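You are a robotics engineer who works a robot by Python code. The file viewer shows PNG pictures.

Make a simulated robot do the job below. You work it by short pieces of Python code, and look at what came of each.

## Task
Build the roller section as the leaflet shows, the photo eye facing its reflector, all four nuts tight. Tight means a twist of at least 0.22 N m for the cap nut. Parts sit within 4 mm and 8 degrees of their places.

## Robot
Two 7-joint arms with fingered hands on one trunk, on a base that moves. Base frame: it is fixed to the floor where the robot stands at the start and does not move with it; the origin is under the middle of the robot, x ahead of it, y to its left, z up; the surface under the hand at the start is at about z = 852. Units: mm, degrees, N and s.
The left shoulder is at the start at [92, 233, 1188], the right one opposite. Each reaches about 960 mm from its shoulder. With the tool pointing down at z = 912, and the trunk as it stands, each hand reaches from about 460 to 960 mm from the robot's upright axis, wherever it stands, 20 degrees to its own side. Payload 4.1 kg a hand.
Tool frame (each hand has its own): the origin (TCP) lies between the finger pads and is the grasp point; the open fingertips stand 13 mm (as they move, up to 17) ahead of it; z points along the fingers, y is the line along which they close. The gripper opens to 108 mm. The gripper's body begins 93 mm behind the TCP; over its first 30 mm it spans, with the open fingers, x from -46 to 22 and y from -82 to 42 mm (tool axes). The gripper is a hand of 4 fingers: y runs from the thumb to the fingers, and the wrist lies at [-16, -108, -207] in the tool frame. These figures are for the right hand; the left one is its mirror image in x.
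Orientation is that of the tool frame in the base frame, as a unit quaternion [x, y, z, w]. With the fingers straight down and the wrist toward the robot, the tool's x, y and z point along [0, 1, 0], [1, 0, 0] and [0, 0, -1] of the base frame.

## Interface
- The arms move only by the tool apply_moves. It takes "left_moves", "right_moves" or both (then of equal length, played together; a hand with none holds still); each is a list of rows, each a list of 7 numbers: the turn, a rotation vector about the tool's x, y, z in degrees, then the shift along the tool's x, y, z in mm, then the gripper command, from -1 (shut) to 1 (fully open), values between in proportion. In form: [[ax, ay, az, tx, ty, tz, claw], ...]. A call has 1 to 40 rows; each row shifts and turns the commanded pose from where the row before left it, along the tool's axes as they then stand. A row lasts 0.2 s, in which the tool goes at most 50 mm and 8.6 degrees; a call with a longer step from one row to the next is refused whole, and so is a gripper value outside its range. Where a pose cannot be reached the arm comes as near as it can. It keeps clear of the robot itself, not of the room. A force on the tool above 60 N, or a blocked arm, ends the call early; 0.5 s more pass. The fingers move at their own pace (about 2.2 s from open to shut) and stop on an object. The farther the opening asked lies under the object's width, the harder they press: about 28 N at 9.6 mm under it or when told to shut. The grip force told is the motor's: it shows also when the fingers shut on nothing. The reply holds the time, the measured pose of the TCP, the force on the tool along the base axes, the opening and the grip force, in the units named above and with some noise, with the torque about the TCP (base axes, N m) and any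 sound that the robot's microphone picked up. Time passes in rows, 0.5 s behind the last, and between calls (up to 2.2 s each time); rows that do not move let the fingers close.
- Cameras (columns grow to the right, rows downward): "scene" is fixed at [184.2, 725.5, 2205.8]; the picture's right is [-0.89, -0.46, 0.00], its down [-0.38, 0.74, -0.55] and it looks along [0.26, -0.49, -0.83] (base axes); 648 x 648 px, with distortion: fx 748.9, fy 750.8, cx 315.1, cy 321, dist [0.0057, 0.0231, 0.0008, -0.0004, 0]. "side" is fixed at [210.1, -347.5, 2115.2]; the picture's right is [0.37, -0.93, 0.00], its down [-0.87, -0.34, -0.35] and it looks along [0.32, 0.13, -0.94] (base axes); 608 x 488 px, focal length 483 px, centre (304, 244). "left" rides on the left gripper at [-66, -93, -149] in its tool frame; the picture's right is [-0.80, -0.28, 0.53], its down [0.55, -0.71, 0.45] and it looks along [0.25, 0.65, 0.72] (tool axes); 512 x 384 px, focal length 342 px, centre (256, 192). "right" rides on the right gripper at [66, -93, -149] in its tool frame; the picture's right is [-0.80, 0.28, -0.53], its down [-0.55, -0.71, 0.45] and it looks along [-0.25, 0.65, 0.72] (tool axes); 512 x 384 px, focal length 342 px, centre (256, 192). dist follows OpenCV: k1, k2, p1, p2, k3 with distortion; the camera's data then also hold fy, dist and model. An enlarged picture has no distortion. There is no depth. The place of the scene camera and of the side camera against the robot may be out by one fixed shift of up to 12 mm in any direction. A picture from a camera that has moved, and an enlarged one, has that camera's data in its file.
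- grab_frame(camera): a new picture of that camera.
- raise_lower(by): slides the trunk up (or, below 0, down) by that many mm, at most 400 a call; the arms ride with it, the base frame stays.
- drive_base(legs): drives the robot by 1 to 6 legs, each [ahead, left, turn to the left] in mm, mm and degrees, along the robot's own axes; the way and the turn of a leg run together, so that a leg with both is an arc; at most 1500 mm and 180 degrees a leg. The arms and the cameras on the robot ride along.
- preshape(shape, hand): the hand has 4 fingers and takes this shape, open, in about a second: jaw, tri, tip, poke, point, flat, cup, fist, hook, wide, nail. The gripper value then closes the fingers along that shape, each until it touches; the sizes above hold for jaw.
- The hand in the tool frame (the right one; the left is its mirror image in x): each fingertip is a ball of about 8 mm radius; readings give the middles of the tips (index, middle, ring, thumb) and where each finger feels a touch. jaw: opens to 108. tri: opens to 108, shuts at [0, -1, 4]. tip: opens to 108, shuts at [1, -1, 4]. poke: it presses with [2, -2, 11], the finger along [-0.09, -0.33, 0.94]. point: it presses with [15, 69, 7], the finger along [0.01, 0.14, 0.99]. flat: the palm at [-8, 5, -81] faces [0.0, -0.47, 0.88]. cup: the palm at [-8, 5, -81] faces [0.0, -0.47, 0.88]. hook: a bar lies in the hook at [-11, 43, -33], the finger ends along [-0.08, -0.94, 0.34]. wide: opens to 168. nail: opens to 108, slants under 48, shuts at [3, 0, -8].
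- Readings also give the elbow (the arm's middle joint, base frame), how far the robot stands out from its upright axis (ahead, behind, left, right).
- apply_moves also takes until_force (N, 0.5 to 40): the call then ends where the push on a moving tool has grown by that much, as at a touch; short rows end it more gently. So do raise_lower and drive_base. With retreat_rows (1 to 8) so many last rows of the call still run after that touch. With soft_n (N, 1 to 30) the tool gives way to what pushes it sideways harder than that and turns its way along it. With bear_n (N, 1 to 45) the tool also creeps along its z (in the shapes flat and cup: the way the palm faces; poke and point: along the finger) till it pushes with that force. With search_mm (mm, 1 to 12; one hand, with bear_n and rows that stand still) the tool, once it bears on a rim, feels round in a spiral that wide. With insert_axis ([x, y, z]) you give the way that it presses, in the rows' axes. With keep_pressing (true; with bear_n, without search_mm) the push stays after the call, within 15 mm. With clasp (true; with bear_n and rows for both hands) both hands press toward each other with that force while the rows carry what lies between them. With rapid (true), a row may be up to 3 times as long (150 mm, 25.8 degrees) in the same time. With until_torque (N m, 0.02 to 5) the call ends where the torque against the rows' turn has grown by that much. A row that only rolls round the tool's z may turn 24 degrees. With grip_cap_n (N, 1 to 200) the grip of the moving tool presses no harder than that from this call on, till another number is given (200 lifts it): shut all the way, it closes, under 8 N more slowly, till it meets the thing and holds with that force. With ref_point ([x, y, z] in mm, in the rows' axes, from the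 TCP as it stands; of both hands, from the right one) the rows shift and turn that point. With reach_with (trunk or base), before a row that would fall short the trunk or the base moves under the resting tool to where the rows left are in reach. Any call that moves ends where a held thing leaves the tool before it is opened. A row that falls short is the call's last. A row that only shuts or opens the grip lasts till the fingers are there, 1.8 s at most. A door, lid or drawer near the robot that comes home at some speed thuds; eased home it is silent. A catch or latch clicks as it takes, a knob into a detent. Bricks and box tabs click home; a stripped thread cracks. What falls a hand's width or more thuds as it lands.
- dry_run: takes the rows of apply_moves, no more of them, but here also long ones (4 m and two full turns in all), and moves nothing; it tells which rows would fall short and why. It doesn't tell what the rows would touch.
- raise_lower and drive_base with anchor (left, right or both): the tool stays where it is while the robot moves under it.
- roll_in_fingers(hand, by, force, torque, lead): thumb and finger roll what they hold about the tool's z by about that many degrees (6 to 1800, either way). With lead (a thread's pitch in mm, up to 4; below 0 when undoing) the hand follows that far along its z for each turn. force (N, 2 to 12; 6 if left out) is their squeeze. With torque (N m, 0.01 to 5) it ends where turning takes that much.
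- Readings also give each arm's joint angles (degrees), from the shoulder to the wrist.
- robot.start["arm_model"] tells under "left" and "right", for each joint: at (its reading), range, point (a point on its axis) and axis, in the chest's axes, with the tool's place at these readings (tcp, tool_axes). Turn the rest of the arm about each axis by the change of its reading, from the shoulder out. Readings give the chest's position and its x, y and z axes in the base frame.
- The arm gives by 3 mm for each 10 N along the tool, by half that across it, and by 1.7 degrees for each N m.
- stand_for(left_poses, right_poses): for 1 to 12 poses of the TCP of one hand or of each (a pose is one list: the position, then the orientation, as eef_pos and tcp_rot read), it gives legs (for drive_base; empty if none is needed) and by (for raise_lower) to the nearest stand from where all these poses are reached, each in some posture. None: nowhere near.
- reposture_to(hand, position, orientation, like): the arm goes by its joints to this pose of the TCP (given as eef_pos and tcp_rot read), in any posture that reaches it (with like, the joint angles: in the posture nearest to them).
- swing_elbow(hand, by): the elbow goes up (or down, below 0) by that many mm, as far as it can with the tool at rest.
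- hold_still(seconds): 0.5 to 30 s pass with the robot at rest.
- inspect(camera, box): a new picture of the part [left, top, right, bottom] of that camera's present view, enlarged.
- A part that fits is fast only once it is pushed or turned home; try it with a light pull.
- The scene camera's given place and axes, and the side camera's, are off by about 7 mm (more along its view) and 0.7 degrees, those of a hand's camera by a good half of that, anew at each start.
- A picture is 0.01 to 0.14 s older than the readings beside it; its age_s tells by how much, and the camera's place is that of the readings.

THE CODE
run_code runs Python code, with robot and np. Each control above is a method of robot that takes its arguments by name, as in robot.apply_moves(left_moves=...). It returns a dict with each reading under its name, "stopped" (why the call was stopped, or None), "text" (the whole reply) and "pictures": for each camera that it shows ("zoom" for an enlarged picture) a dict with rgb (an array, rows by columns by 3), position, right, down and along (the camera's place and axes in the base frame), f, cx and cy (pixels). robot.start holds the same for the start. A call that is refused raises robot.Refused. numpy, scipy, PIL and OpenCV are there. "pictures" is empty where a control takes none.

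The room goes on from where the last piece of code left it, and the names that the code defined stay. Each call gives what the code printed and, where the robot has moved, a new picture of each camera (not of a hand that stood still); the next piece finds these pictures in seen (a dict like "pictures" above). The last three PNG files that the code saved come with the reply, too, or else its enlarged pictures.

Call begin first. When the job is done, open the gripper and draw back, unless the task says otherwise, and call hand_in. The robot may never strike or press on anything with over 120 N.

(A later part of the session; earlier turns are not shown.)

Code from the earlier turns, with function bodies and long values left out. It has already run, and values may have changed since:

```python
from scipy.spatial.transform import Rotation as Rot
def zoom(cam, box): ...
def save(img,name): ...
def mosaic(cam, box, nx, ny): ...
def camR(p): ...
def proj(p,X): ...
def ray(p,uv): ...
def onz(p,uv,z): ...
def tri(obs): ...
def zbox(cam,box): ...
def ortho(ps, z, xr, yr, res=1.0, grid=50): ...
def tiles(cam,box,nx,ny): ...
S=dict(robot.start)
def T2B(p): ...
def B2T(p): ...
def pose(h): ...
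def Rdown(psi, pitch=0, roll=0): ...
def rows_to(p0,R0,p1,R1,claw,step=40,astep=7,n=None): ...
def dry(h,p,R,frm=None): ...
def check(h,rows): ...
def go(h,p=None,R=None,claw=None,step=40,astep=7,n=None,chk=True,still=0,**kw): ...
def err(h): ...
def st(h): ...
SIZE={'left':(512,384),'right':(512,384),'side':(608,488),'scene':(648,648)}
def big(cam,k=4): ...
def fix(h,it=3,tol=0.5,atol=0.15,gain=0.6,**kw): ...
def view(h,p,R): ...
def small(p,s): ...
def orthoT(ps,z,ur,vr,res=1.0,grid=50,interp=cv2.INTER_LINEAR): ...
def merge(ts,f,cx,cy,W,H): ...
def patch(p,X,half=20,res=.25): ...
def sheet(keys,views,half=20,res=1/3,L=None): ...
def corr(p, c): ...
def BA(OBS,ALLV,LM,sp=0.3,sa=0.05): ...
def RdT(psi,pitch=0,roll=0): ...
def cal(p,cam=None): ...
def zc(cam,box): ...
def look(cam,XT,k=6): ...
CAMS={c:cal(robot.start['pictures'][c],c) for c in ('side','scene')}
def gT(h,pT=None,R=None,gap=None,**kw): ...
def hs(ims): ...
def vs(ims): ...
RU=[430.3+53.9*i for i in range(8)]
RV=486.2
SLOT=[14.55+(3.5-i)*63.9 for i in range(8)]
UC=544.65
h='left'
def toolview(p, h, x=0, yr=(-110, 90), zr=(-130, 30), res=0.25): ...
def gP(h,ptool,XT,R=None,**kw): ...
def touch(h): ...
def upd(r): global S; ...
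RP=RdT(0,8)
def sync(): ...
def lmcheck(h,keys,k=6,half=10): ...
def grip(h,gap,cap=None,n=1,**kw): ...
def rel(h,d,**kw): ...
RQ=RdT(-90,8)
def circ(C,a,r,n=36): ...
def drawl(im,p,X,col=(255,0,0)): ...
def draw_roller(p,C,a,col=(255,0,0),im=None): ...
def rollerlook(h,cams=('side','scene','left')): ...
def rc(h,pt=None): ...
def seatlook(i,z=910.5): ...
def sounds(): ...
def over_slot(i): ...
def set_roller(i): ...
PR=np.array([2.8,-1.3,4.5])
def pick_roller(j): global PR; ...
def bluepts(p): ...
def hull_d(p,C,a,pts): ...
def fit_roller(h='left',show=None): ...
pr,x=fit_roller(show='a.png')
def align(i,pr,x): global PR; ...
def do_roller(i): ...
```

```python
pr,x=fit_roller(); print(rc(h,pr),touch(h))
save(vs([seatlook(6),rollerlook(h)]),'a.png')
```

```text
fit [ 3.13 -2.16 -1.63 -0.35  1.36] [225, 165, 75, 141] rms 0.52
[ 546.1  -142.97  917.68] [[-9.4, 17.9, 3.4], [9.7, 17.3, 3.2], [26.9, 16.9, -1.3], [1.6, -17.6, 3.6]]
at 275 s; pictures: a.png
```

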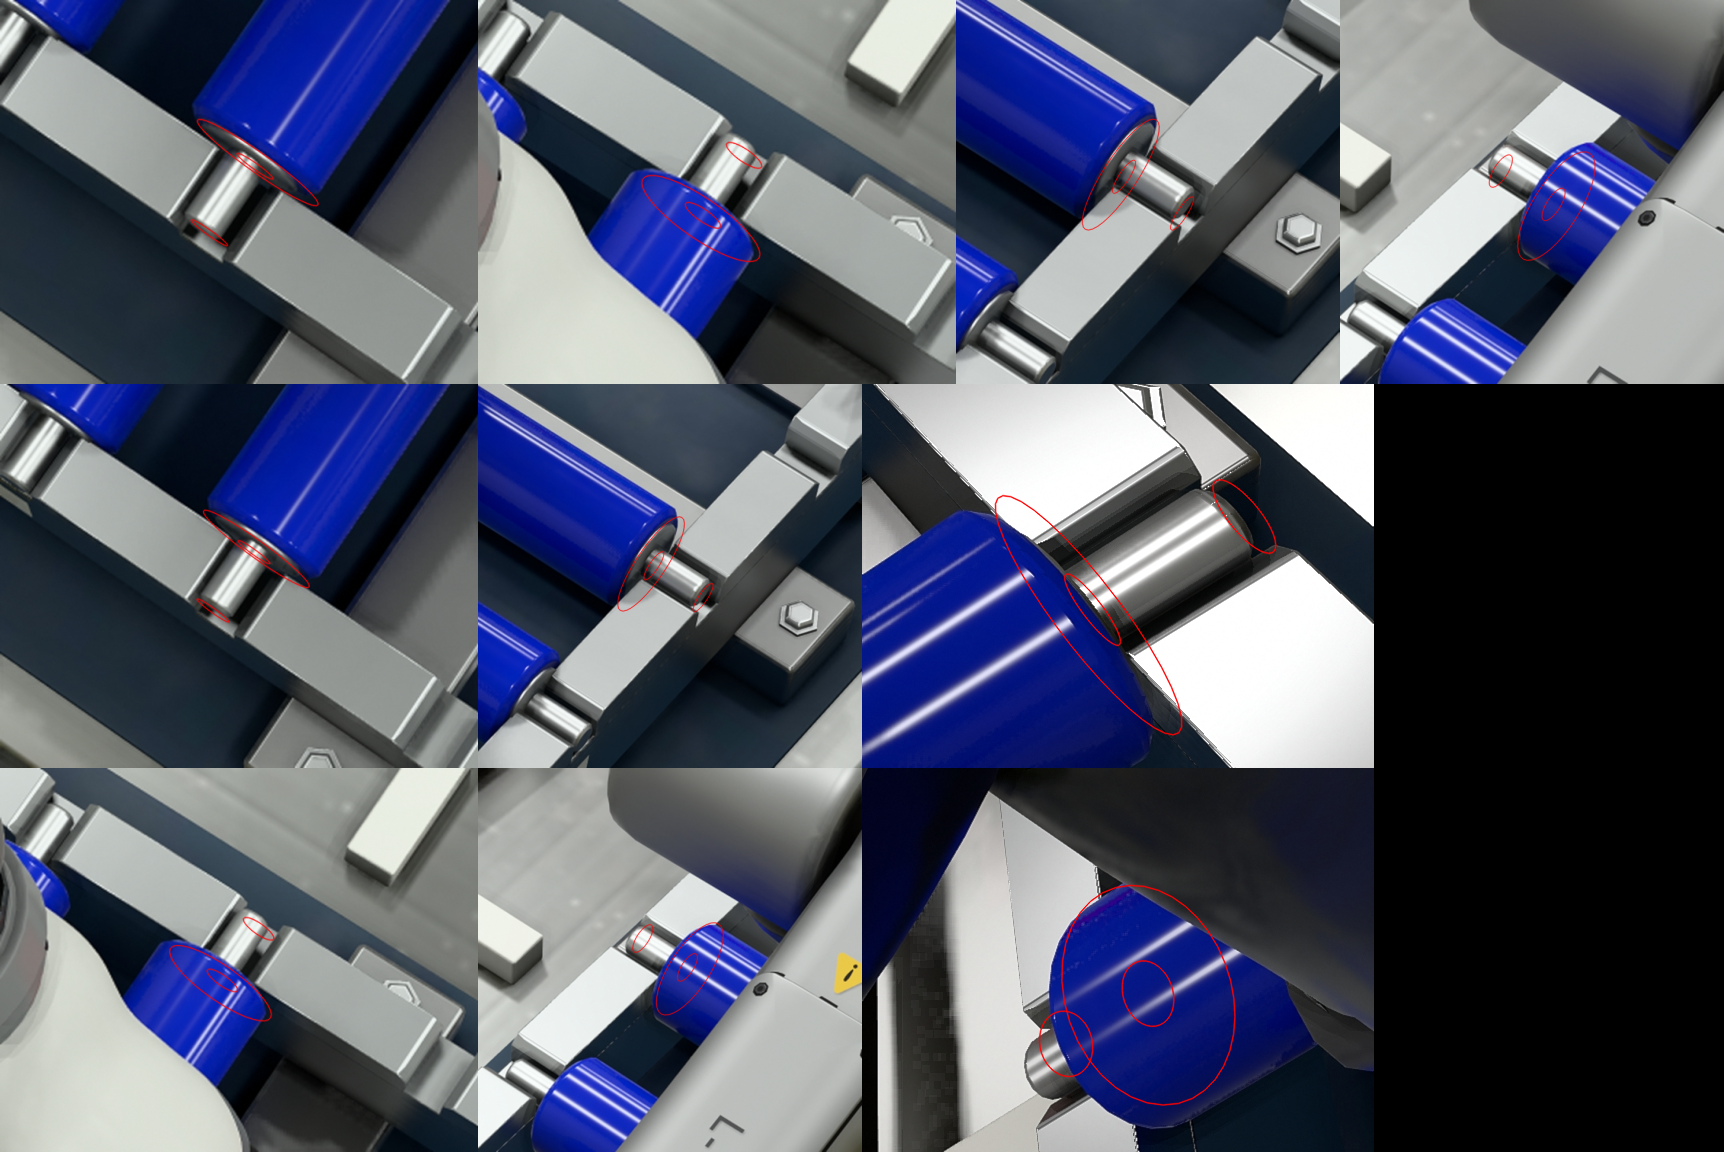

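```python
PR=pr
gP(h,PR,[UC,SLOT[6],917.5],step=1.5,still=1); print(rc(h),B2T(S['left_wrist_force']))
set_roller(6)
gP(h,PR,[RU[0]+30,RV,1020],RP,gap=39)
save(seatlook(6),'a.png')
```

```text
[ 545.82 -145.8   918.68] [ 0.47  0.21 -1.5 ]
STOPPED: stopped in row 5 (left hand): the force on the tool changed by as much as was asked; the commanded pose now lies on the row's line, as far along as the tool got
down [ 546.82 -145.67  913.48] [-0.01 -0.41 -1.7 ]
[]
at 285 s; pictures: scene, left, side, a.png
```

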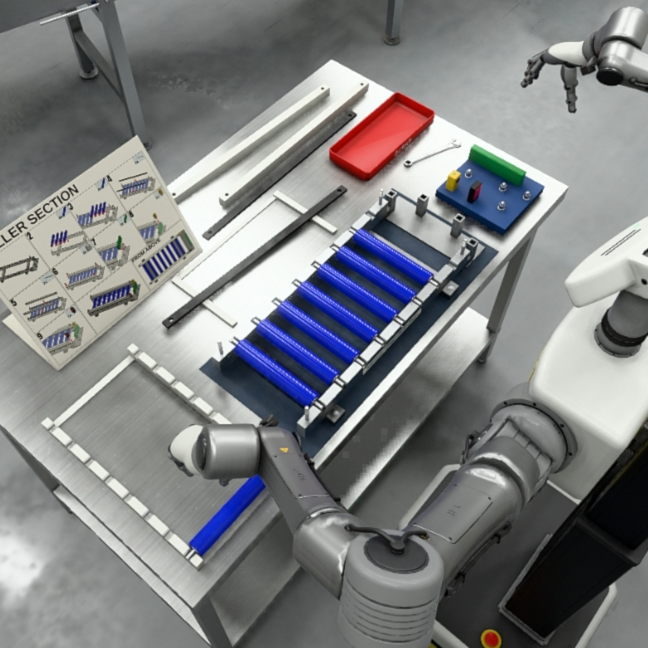

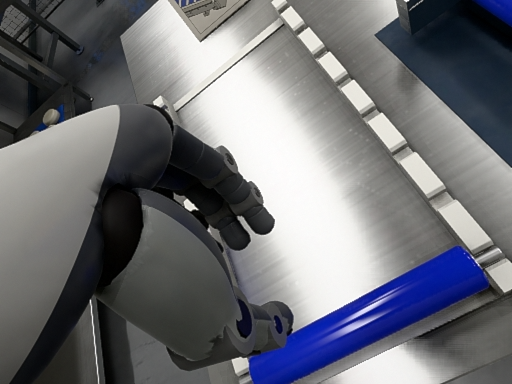

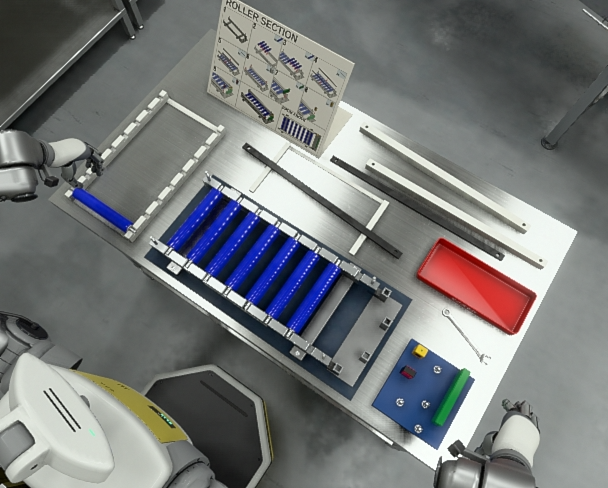

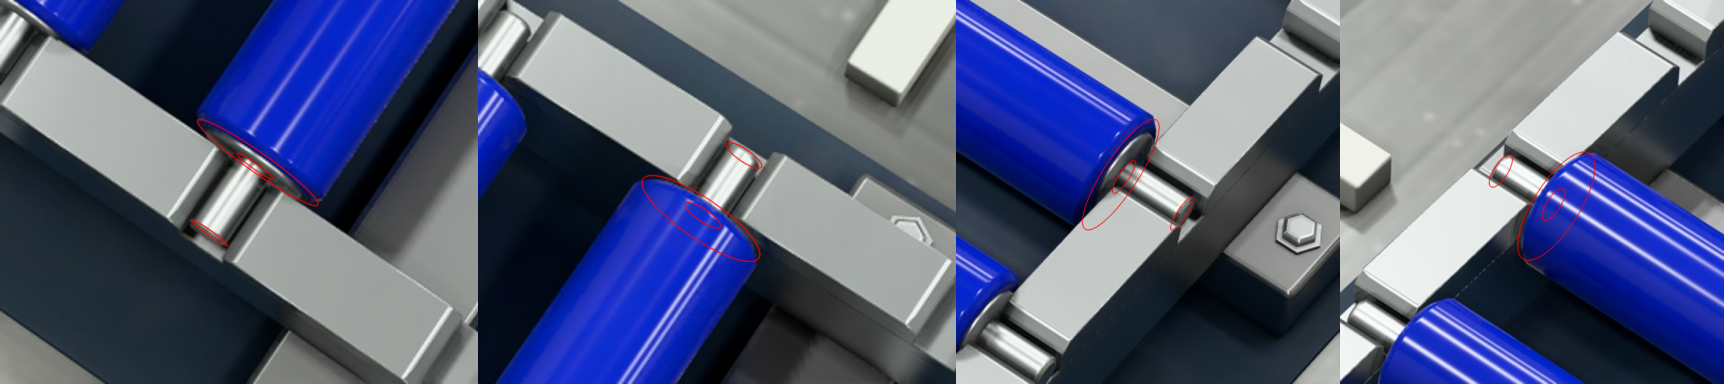

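```python
do_roller(7)
gT(h,[520,380,1060],RdT(-30),gap=39)
save(seatlook(7),'a.png')
```

```text
in hand [ 2.19  0.65 -3.03] gap 30.1
weight [0.27, -0.29, -1.84] 27.6
Traceback (most recent call last):
  File "code17", line 4, in gP
    return gT(h,np.asarray(XT,float)-B2T(R_@np.asarray(ptool,float)),R_,**kw)
  File "code14", line 11, in gT
    return go(h,None if pT is None else T2B(pT),R,None if gap is None else gap/54-1,**kw)
  File "code7", line 14, in go
    if chk: check(h,rows[i:i+40])
            ~~~~~^^^^^^^^^^^^^^^^
  File "code7", line 5, in check
    raise RuntimeError('dry run: '+r['text'])
RuntimeError: dry run: left hand would fall short: row 14, 15, 16, 17, 18, 19, 20, 21, 22, 23, 24 (row 14: joint 1, 2 at its end (1 is at the shoulder); short by 31.0 mm and 4.0 degrees; another posture of the arm reaches the last pose; with reach_with the robot looks for a place from which the rows are in reach)
left fingertips at the last pose, as now bent (base frame): [[468.0, -342.0, 1011.0], [486.0, -347.0, 1011.0], [503.0, -351.0, 1015.0], [488.0, -301.0, 1018.0]]
at 298 s; pictures: scene, left, side
```

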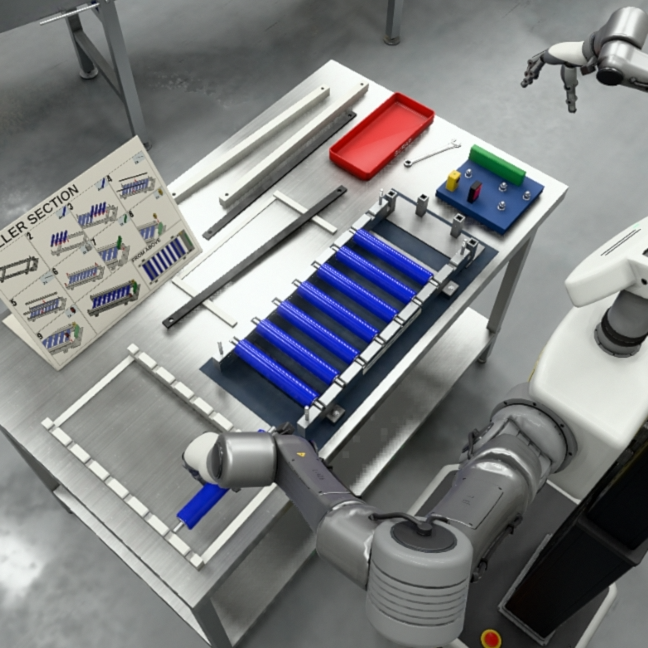

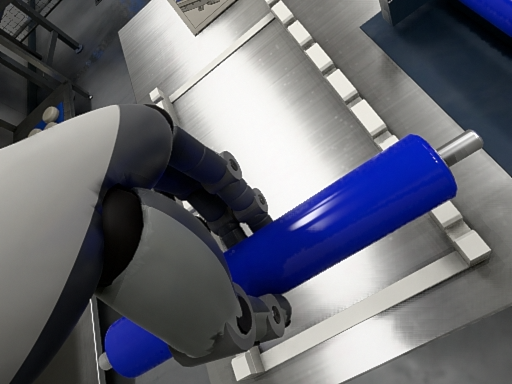

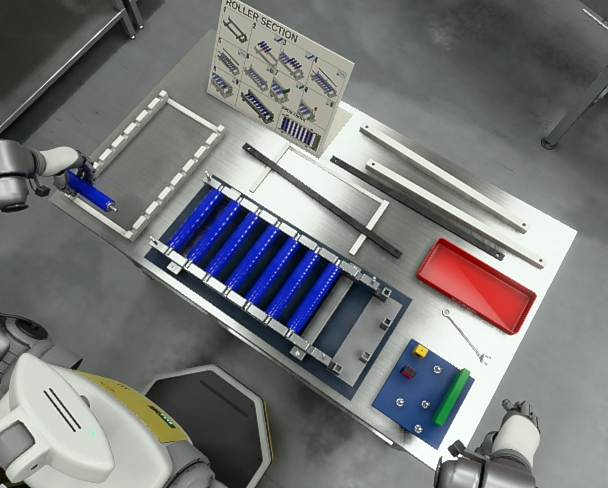

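```python
print(S['left_joint angles'])
gP(h,PR,[620,400,1020],RdT(-35,8),step=30,astep=6); print(S['left_joint angles'])
gP(h,PR,[600,150,1020],RQ,step=30,astep=6); print(S['left_joint angles'])
over_slot(7); pr,x=fit_roller()
assert np.abs(x).max()<5
align(7,pr,x); set_roller(7)
gT(h,[600,300,1080],RdT(-40),gap=39)
save(seatlook(7),'a.png')
```

```text
[16.0, 134.2, -37.7, 137.4, 88.1, -25.2, 43.5]
[43.7, 75.9, -25.8, 108.8, 87.1, -77.9, 4.1]
[61.7, 50.9, -35.8, 108.9, 97.5, -89.7, -23.2]
over [ 544.31 -210.35  941.29] [74.0, 10.7, -57.9, 92.8, 73.0, -77.3, 0.1]
fit [ 0.58 -0.86  3.46 -0.66  0.32] [149, 172, 76, 151] rms 0.34
aligned [ 544.25 -209.46  935.9 ]
STOPPED: stopped in row 10 (left hand): the force on the tool changed by as much as was asked; the commanded pose now lies on the row's line, as far along as the tool got
down [ 544.48 -208.69  919.68] [ 0.12 -0.08 -1.2 ]
Traceback (most recent call last):
  File "code34", line 7, in <module>
    align(7,pr,x); set_roller(7)
                   ~~~~~~~~~~^^^
  File "code24", line 22, in set_roller
    if c[2]>914.5: raise RuntimeError('stopped high')
                   ^^^^^^^^^^^^^^^^^^^^^^^^^^^^^^^^^^
RuntimeError: stopped high
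at 316 s; pictures: scene, left, side, 783_zoom.png, 784_zoom.png, 785_zoom.png
```

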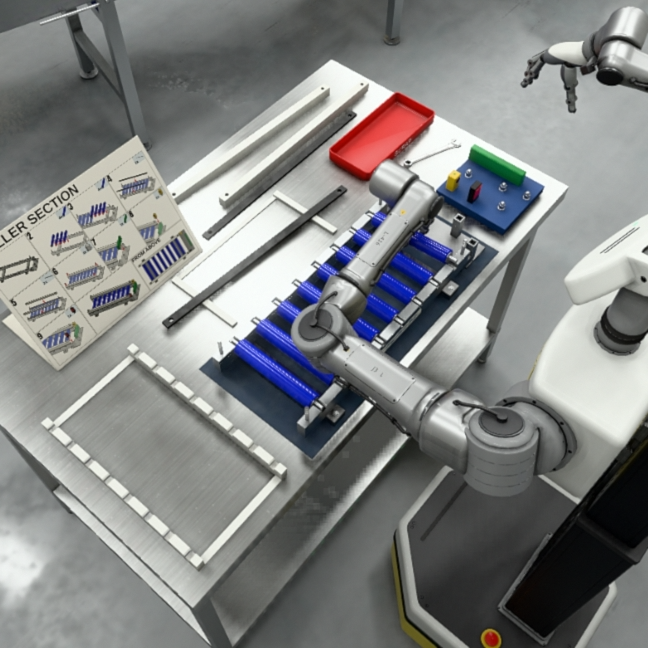

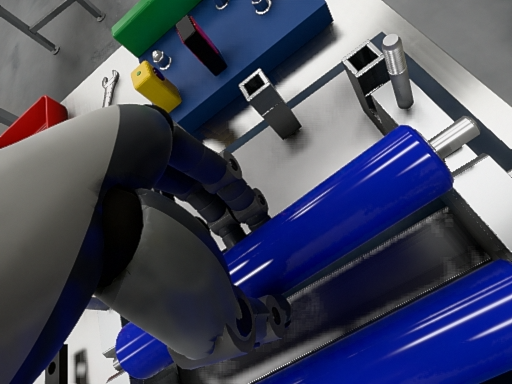

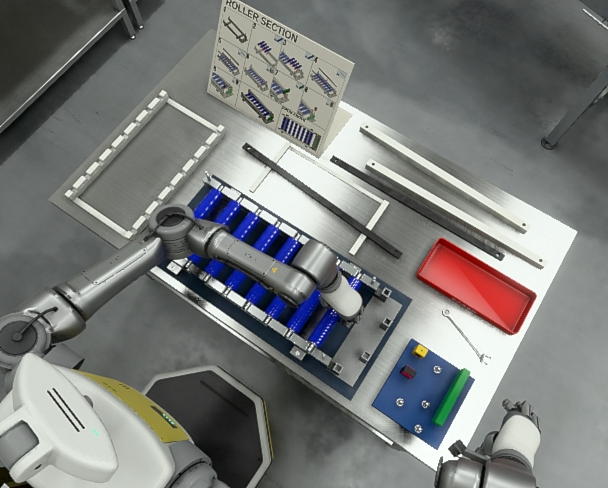

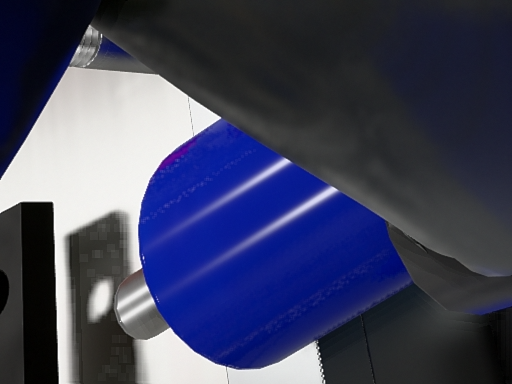

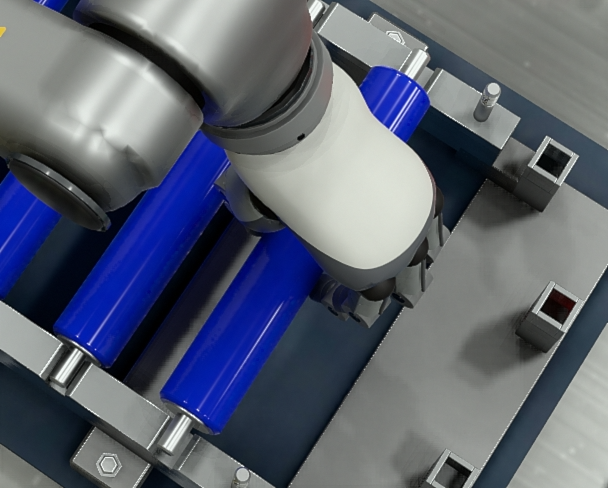

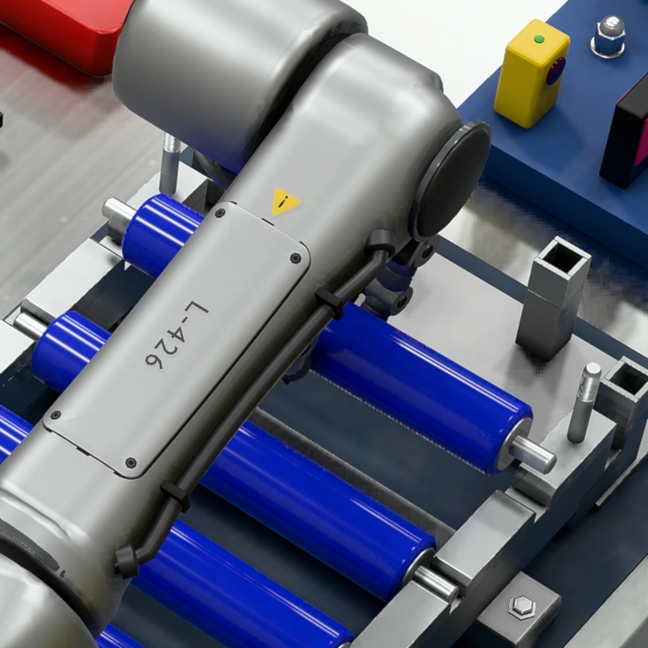

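```python
pr,x=fit_roller(show='b.png'); print(rc(h,pr),touch(h),S['left_finger_gap'],S['left_ft_torque'])
save(vs([seatlook(7),rollerlook(h)]),'a.png')
```

```text
fit [-1.45 -0.43 -3.09  0.75 10.62] [182, 147, 84, 151] rms 0.41
[ 543.05 -208.7   922.81] [[-8.5, 15.9, 3.0], [9.2, 15.5, 3.3], [27.5, 15.5, -0.3], [0.8, -18.3, 1.9]] 29.7 [0.0, 0.06, -0.02]
at 316 s; pictures: b.png, a.png
```

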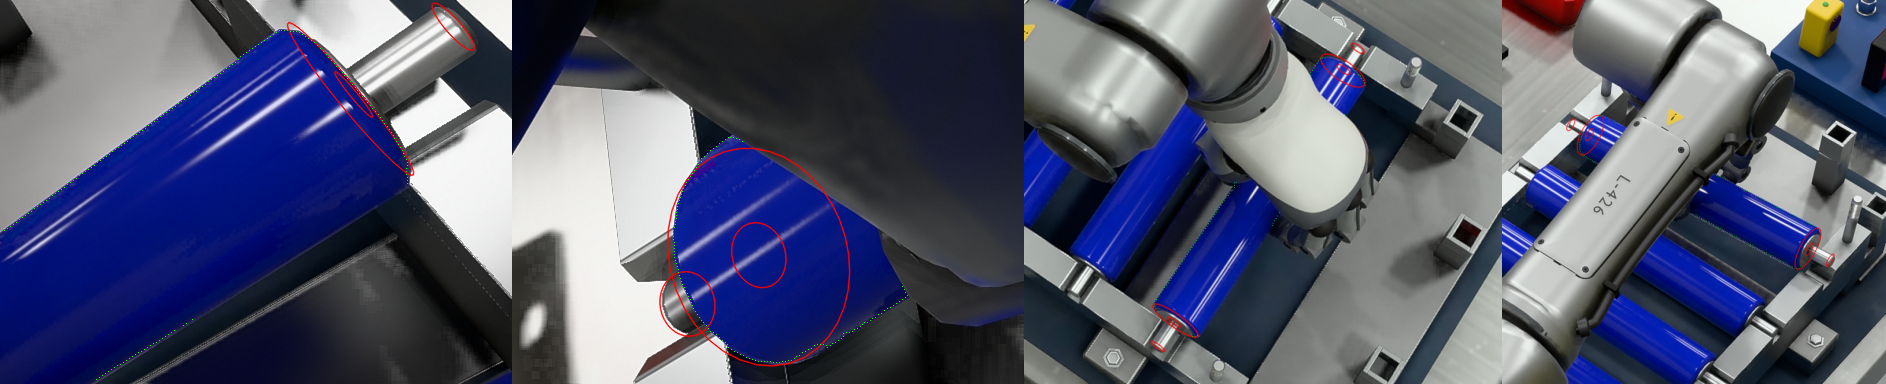

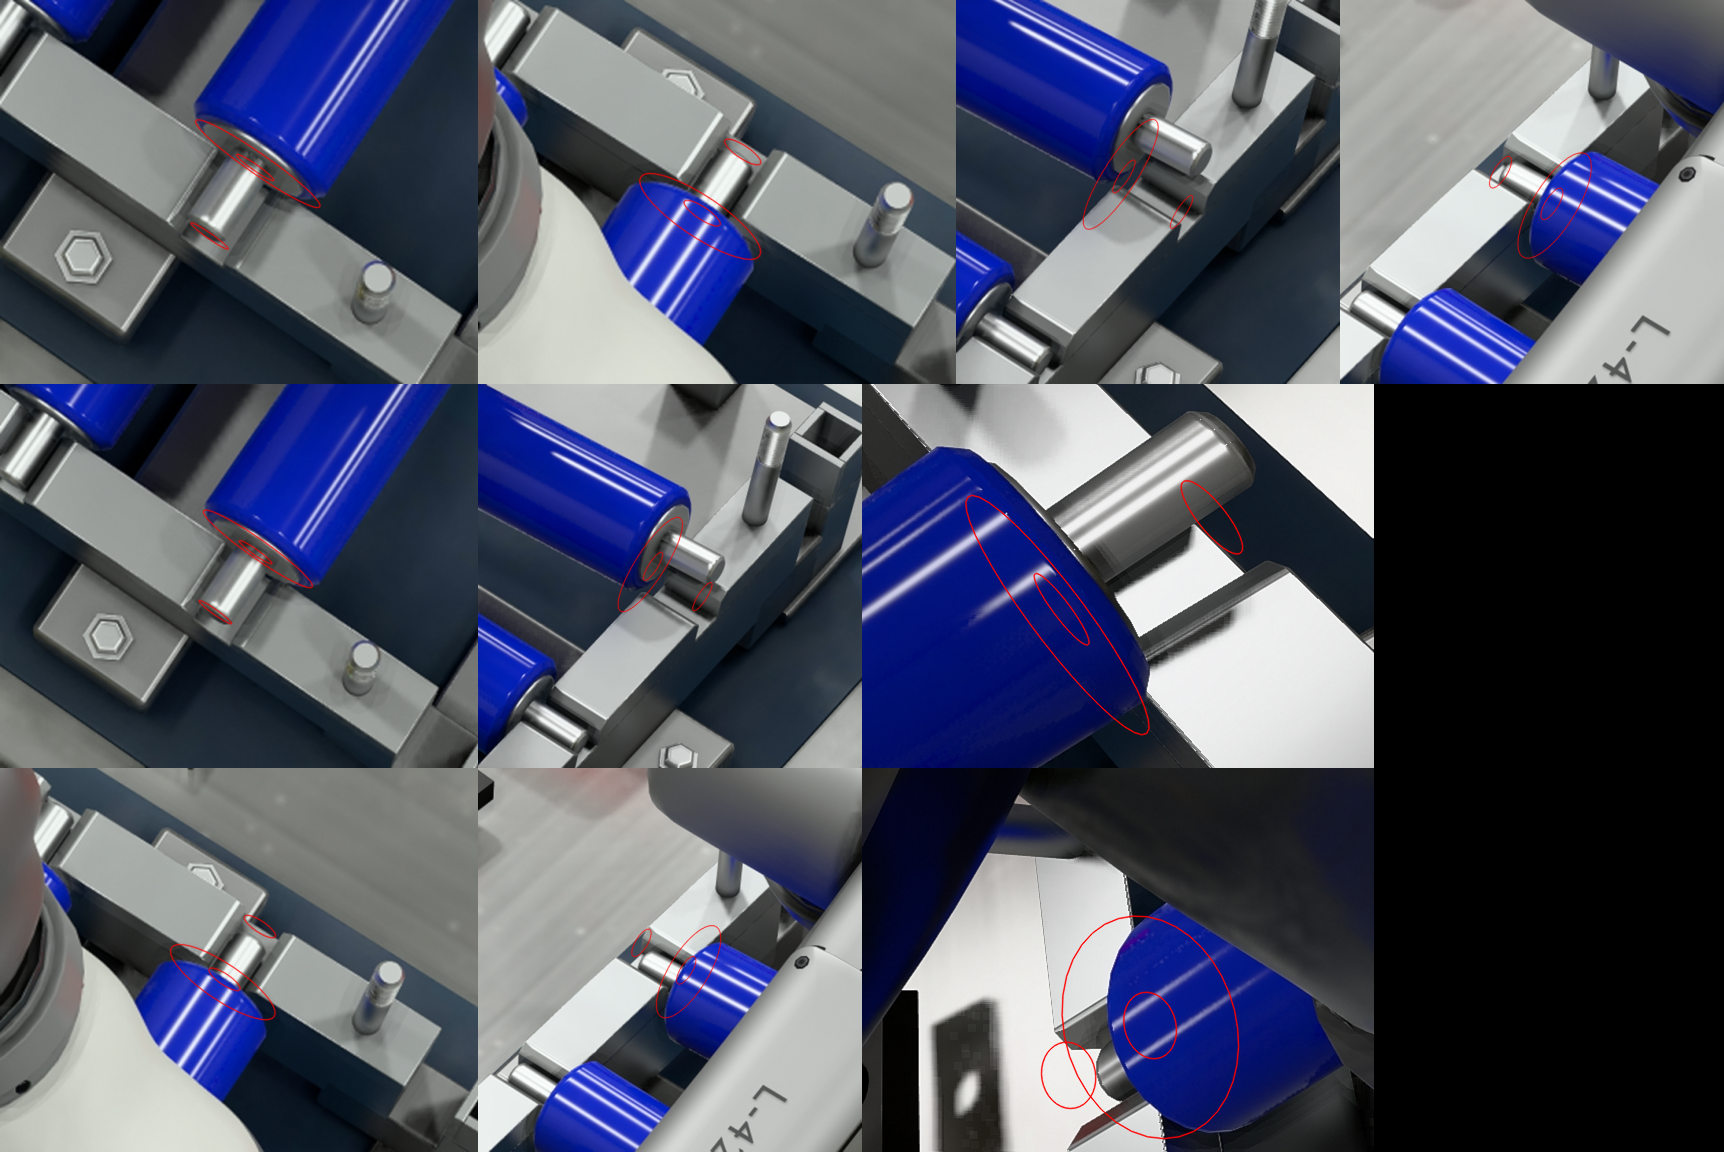

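```python
PR=pr
gP(h,PR,[545.8,SLOT[7],923.5],step=1.5,still=1); print(rc(h),B2T(S['left_wrist_force']))
r=gP(h,PR,[545.3,SLOT[7],905],step=2,until_force=4); print(rc(h),B2T(S['left_wrist_force']))
pr,x=fit_roller(show='b.png'); print(rc(h,pr))
save(seatlook(7),'a.png')
```

```text
[ 546.14 -208.8   924.32] [ 0.03  0.31 -1.7 ]
STOPPED: stopped in row 10 (left hand): the force on the tool changed by as much as was asked; the commanded pose now lies on the row's line, as far along as the tool got
[ 546.47 -209.35  912.02] [-0.21  0.47 -0.8 ]
fit [ 0.55 -0.47  1.06 -1.05  0.24] [154, 147, 72, 117] rms 0.44
[ 547.02 -208.73  911.03]
at 319 s; pictures: scene, left, side, b.png, a.png
```

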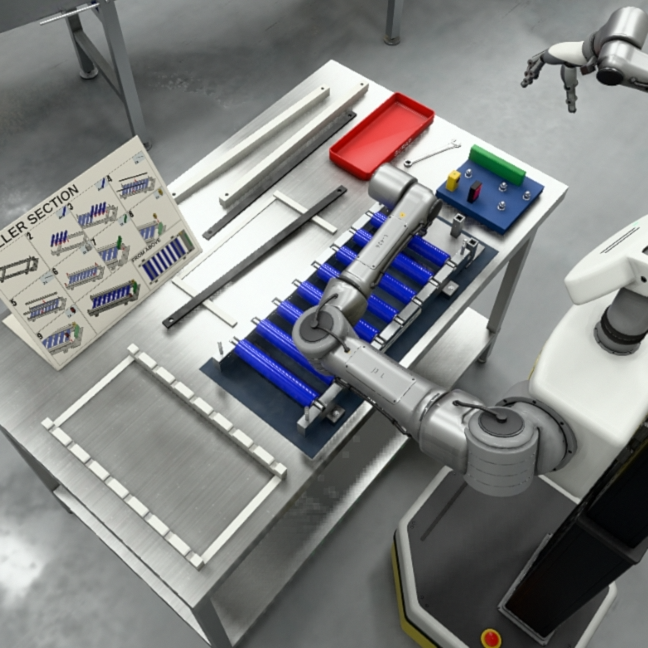

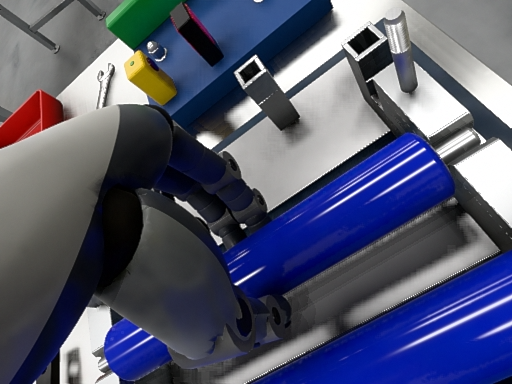

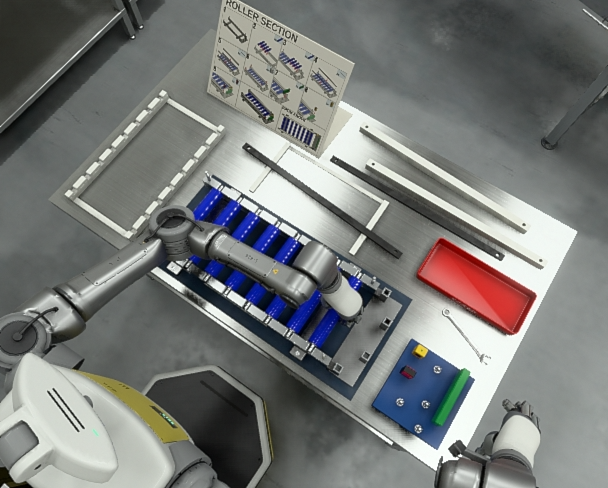

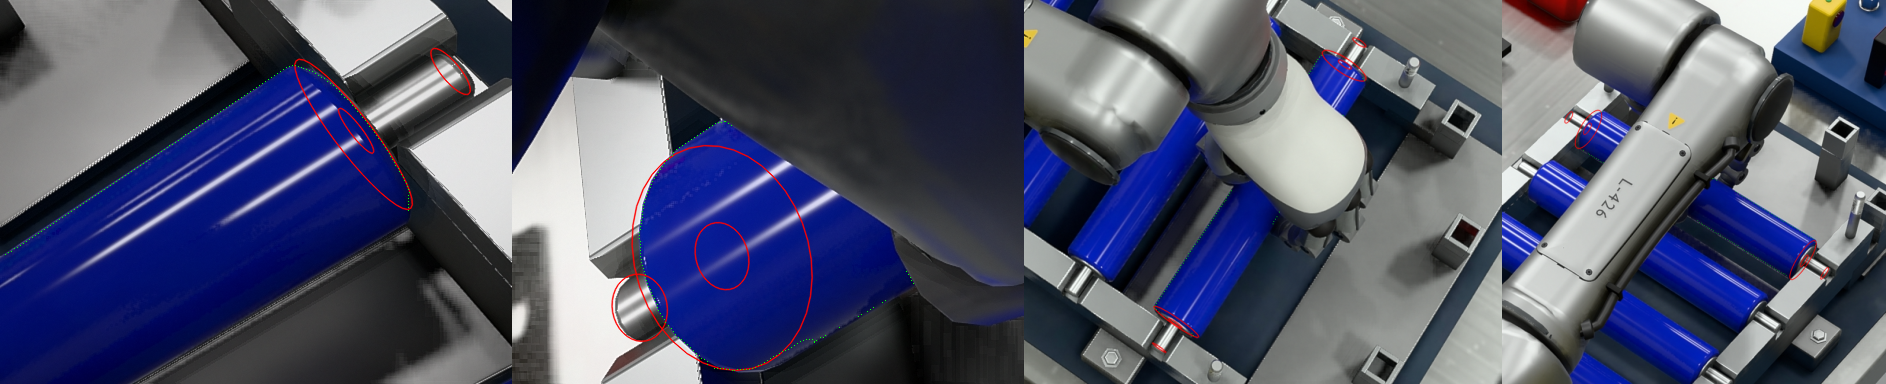

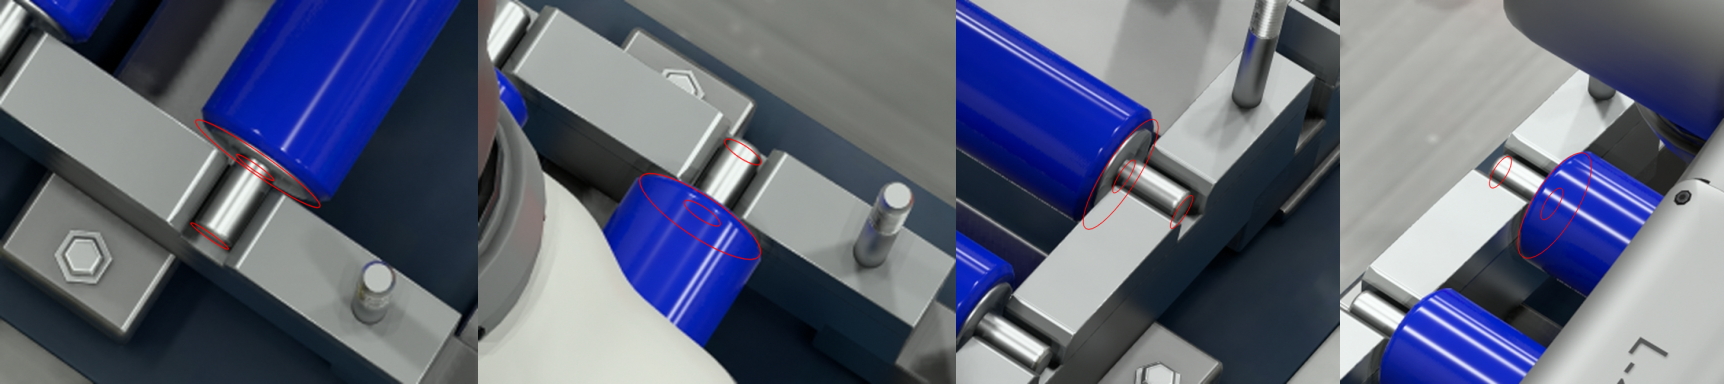

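```python
grip(h,41,n=2); print(sounds())
rel(h,[0,0,32],step=8); rel(h,[0,0,90],step=35)
gT(h,[600,200,1080],RdT(-70)); gT(h,[560,560,1100],RdT(-20))
def area(cam,ur,vr,z,k=6):
    W,H=SIZE[cam]; base=CAMS[cam] if cam in CAMS else cal(robot.grab_frame(camera=cam)['pictures'][cam],cam)
    U,V=np.meshgrid(np.linspace(*ur,30),np.linspace(*vr,30)); uv=proj(base,T2B(np.stack([U,V,np.full_like(U,z)],-1))).reshape(-1,2)
    w=W/k*.96; hh=H/k*.96; o=uv.min(0)-2; cells={(int((a-o[0])//w),int((b-o[1])//hh)) for a,b in uv}; out=[]
    for i,j in sorted(cells):
        l=np.clip(o[0]+i*w-1,0,W-W/k); t=np.clip(o[1]+j*hh-1,0,H-H/k)
        out.append(zc(cam,[round(l),round(t),round(l+W/k),round(t+H/k)]))
    return out
a=orthoT(area('side',(400,700),(-360,320),911,4),911,(400,700),(-360,320),.45,grid=0); b=orthoT(area('scene',(400,700),(-360,320),911,4),911,(400,700),(-360,320),.45,grid=0)
save(vs([a,b]),'a.png')
```

```text
[]
at 328 s; pictures: scene, left, side, a.png
```

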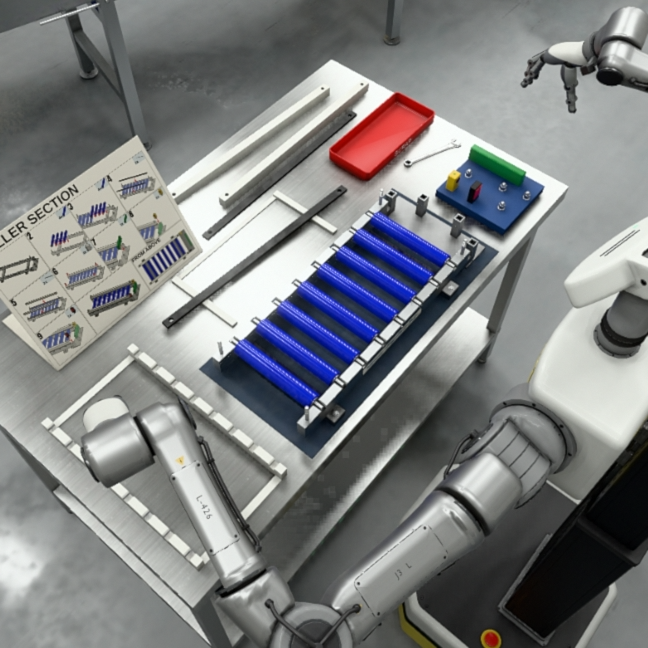

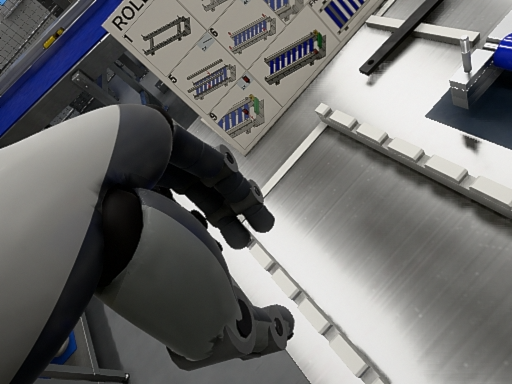

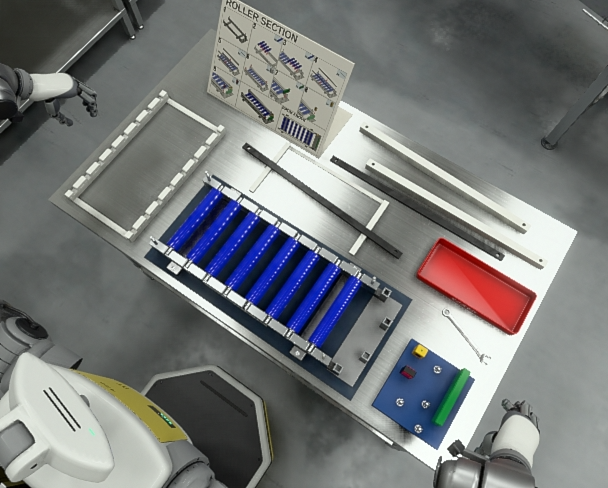

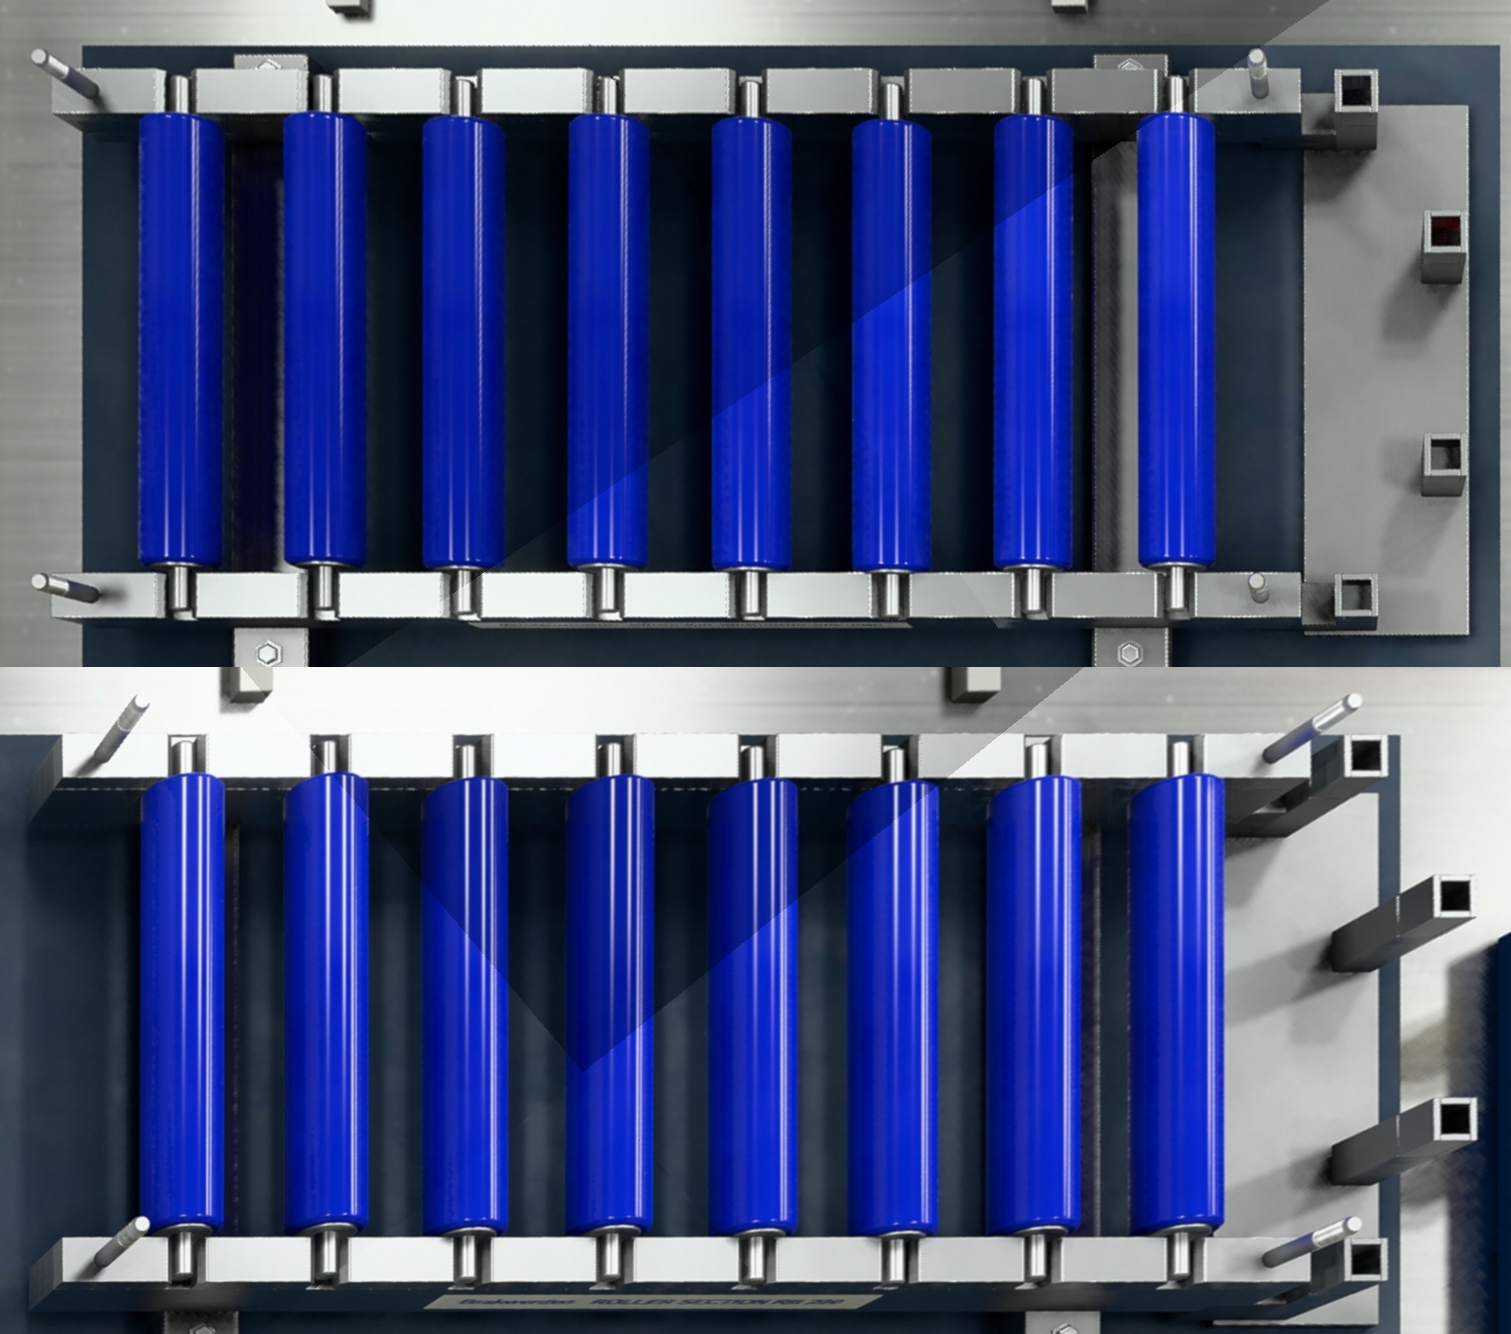

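```python
gT(h,[560,350,1080],RdT(0,0,-35),still=2)
ims=[]
for shp,g in (('tip',30),('nail',30),('nail',18)):
    if S['left_shape']!=shp: upd(robot.preshape(shape=shp,hand='left')); print(S['left_finger_gap'])
    grip(h,g,n=3); print(shp,g,S['left_finger_gap'],S['left_fingertips'])
    P,R=pose(h); p=look('side',B2T(P+R@[0,0,-30]),7)
    ims.append(vs([toolview(p,h,0,(-70,80),(-90,30)),robot.grab_frame(camera='left')['pictures']['left']]))
save(hs(ims),'a.png')
save(hs([zoom('scene',[180,380,450,648]),zoom('scene',[380,250,648,518])]),'b.png')
```

```text
101.4
tip 30 28.8 [[-0.3, 21.7, 4.0], [9.1, -3.9, -51.1], [27.3, -9.0, -59.8], [0.7, -23.9, 3.0]]
105.8
nail 30 28.8 [[-2.5, 22.1, -6.9], [9.1, -3.9, -51.1], [27.3, -9.0, -59.8], [-0.5, -24.8, -9.3]]
nail 18 18.9 [[-2.1, 15.9, -7.6], [8.5, -4.2, -50.6], [27.3, -9.0, -59.8], [-0.9, -16.6, -8.6]]
at 338 s; pictures: scene, left, side, a.png, b.png
```

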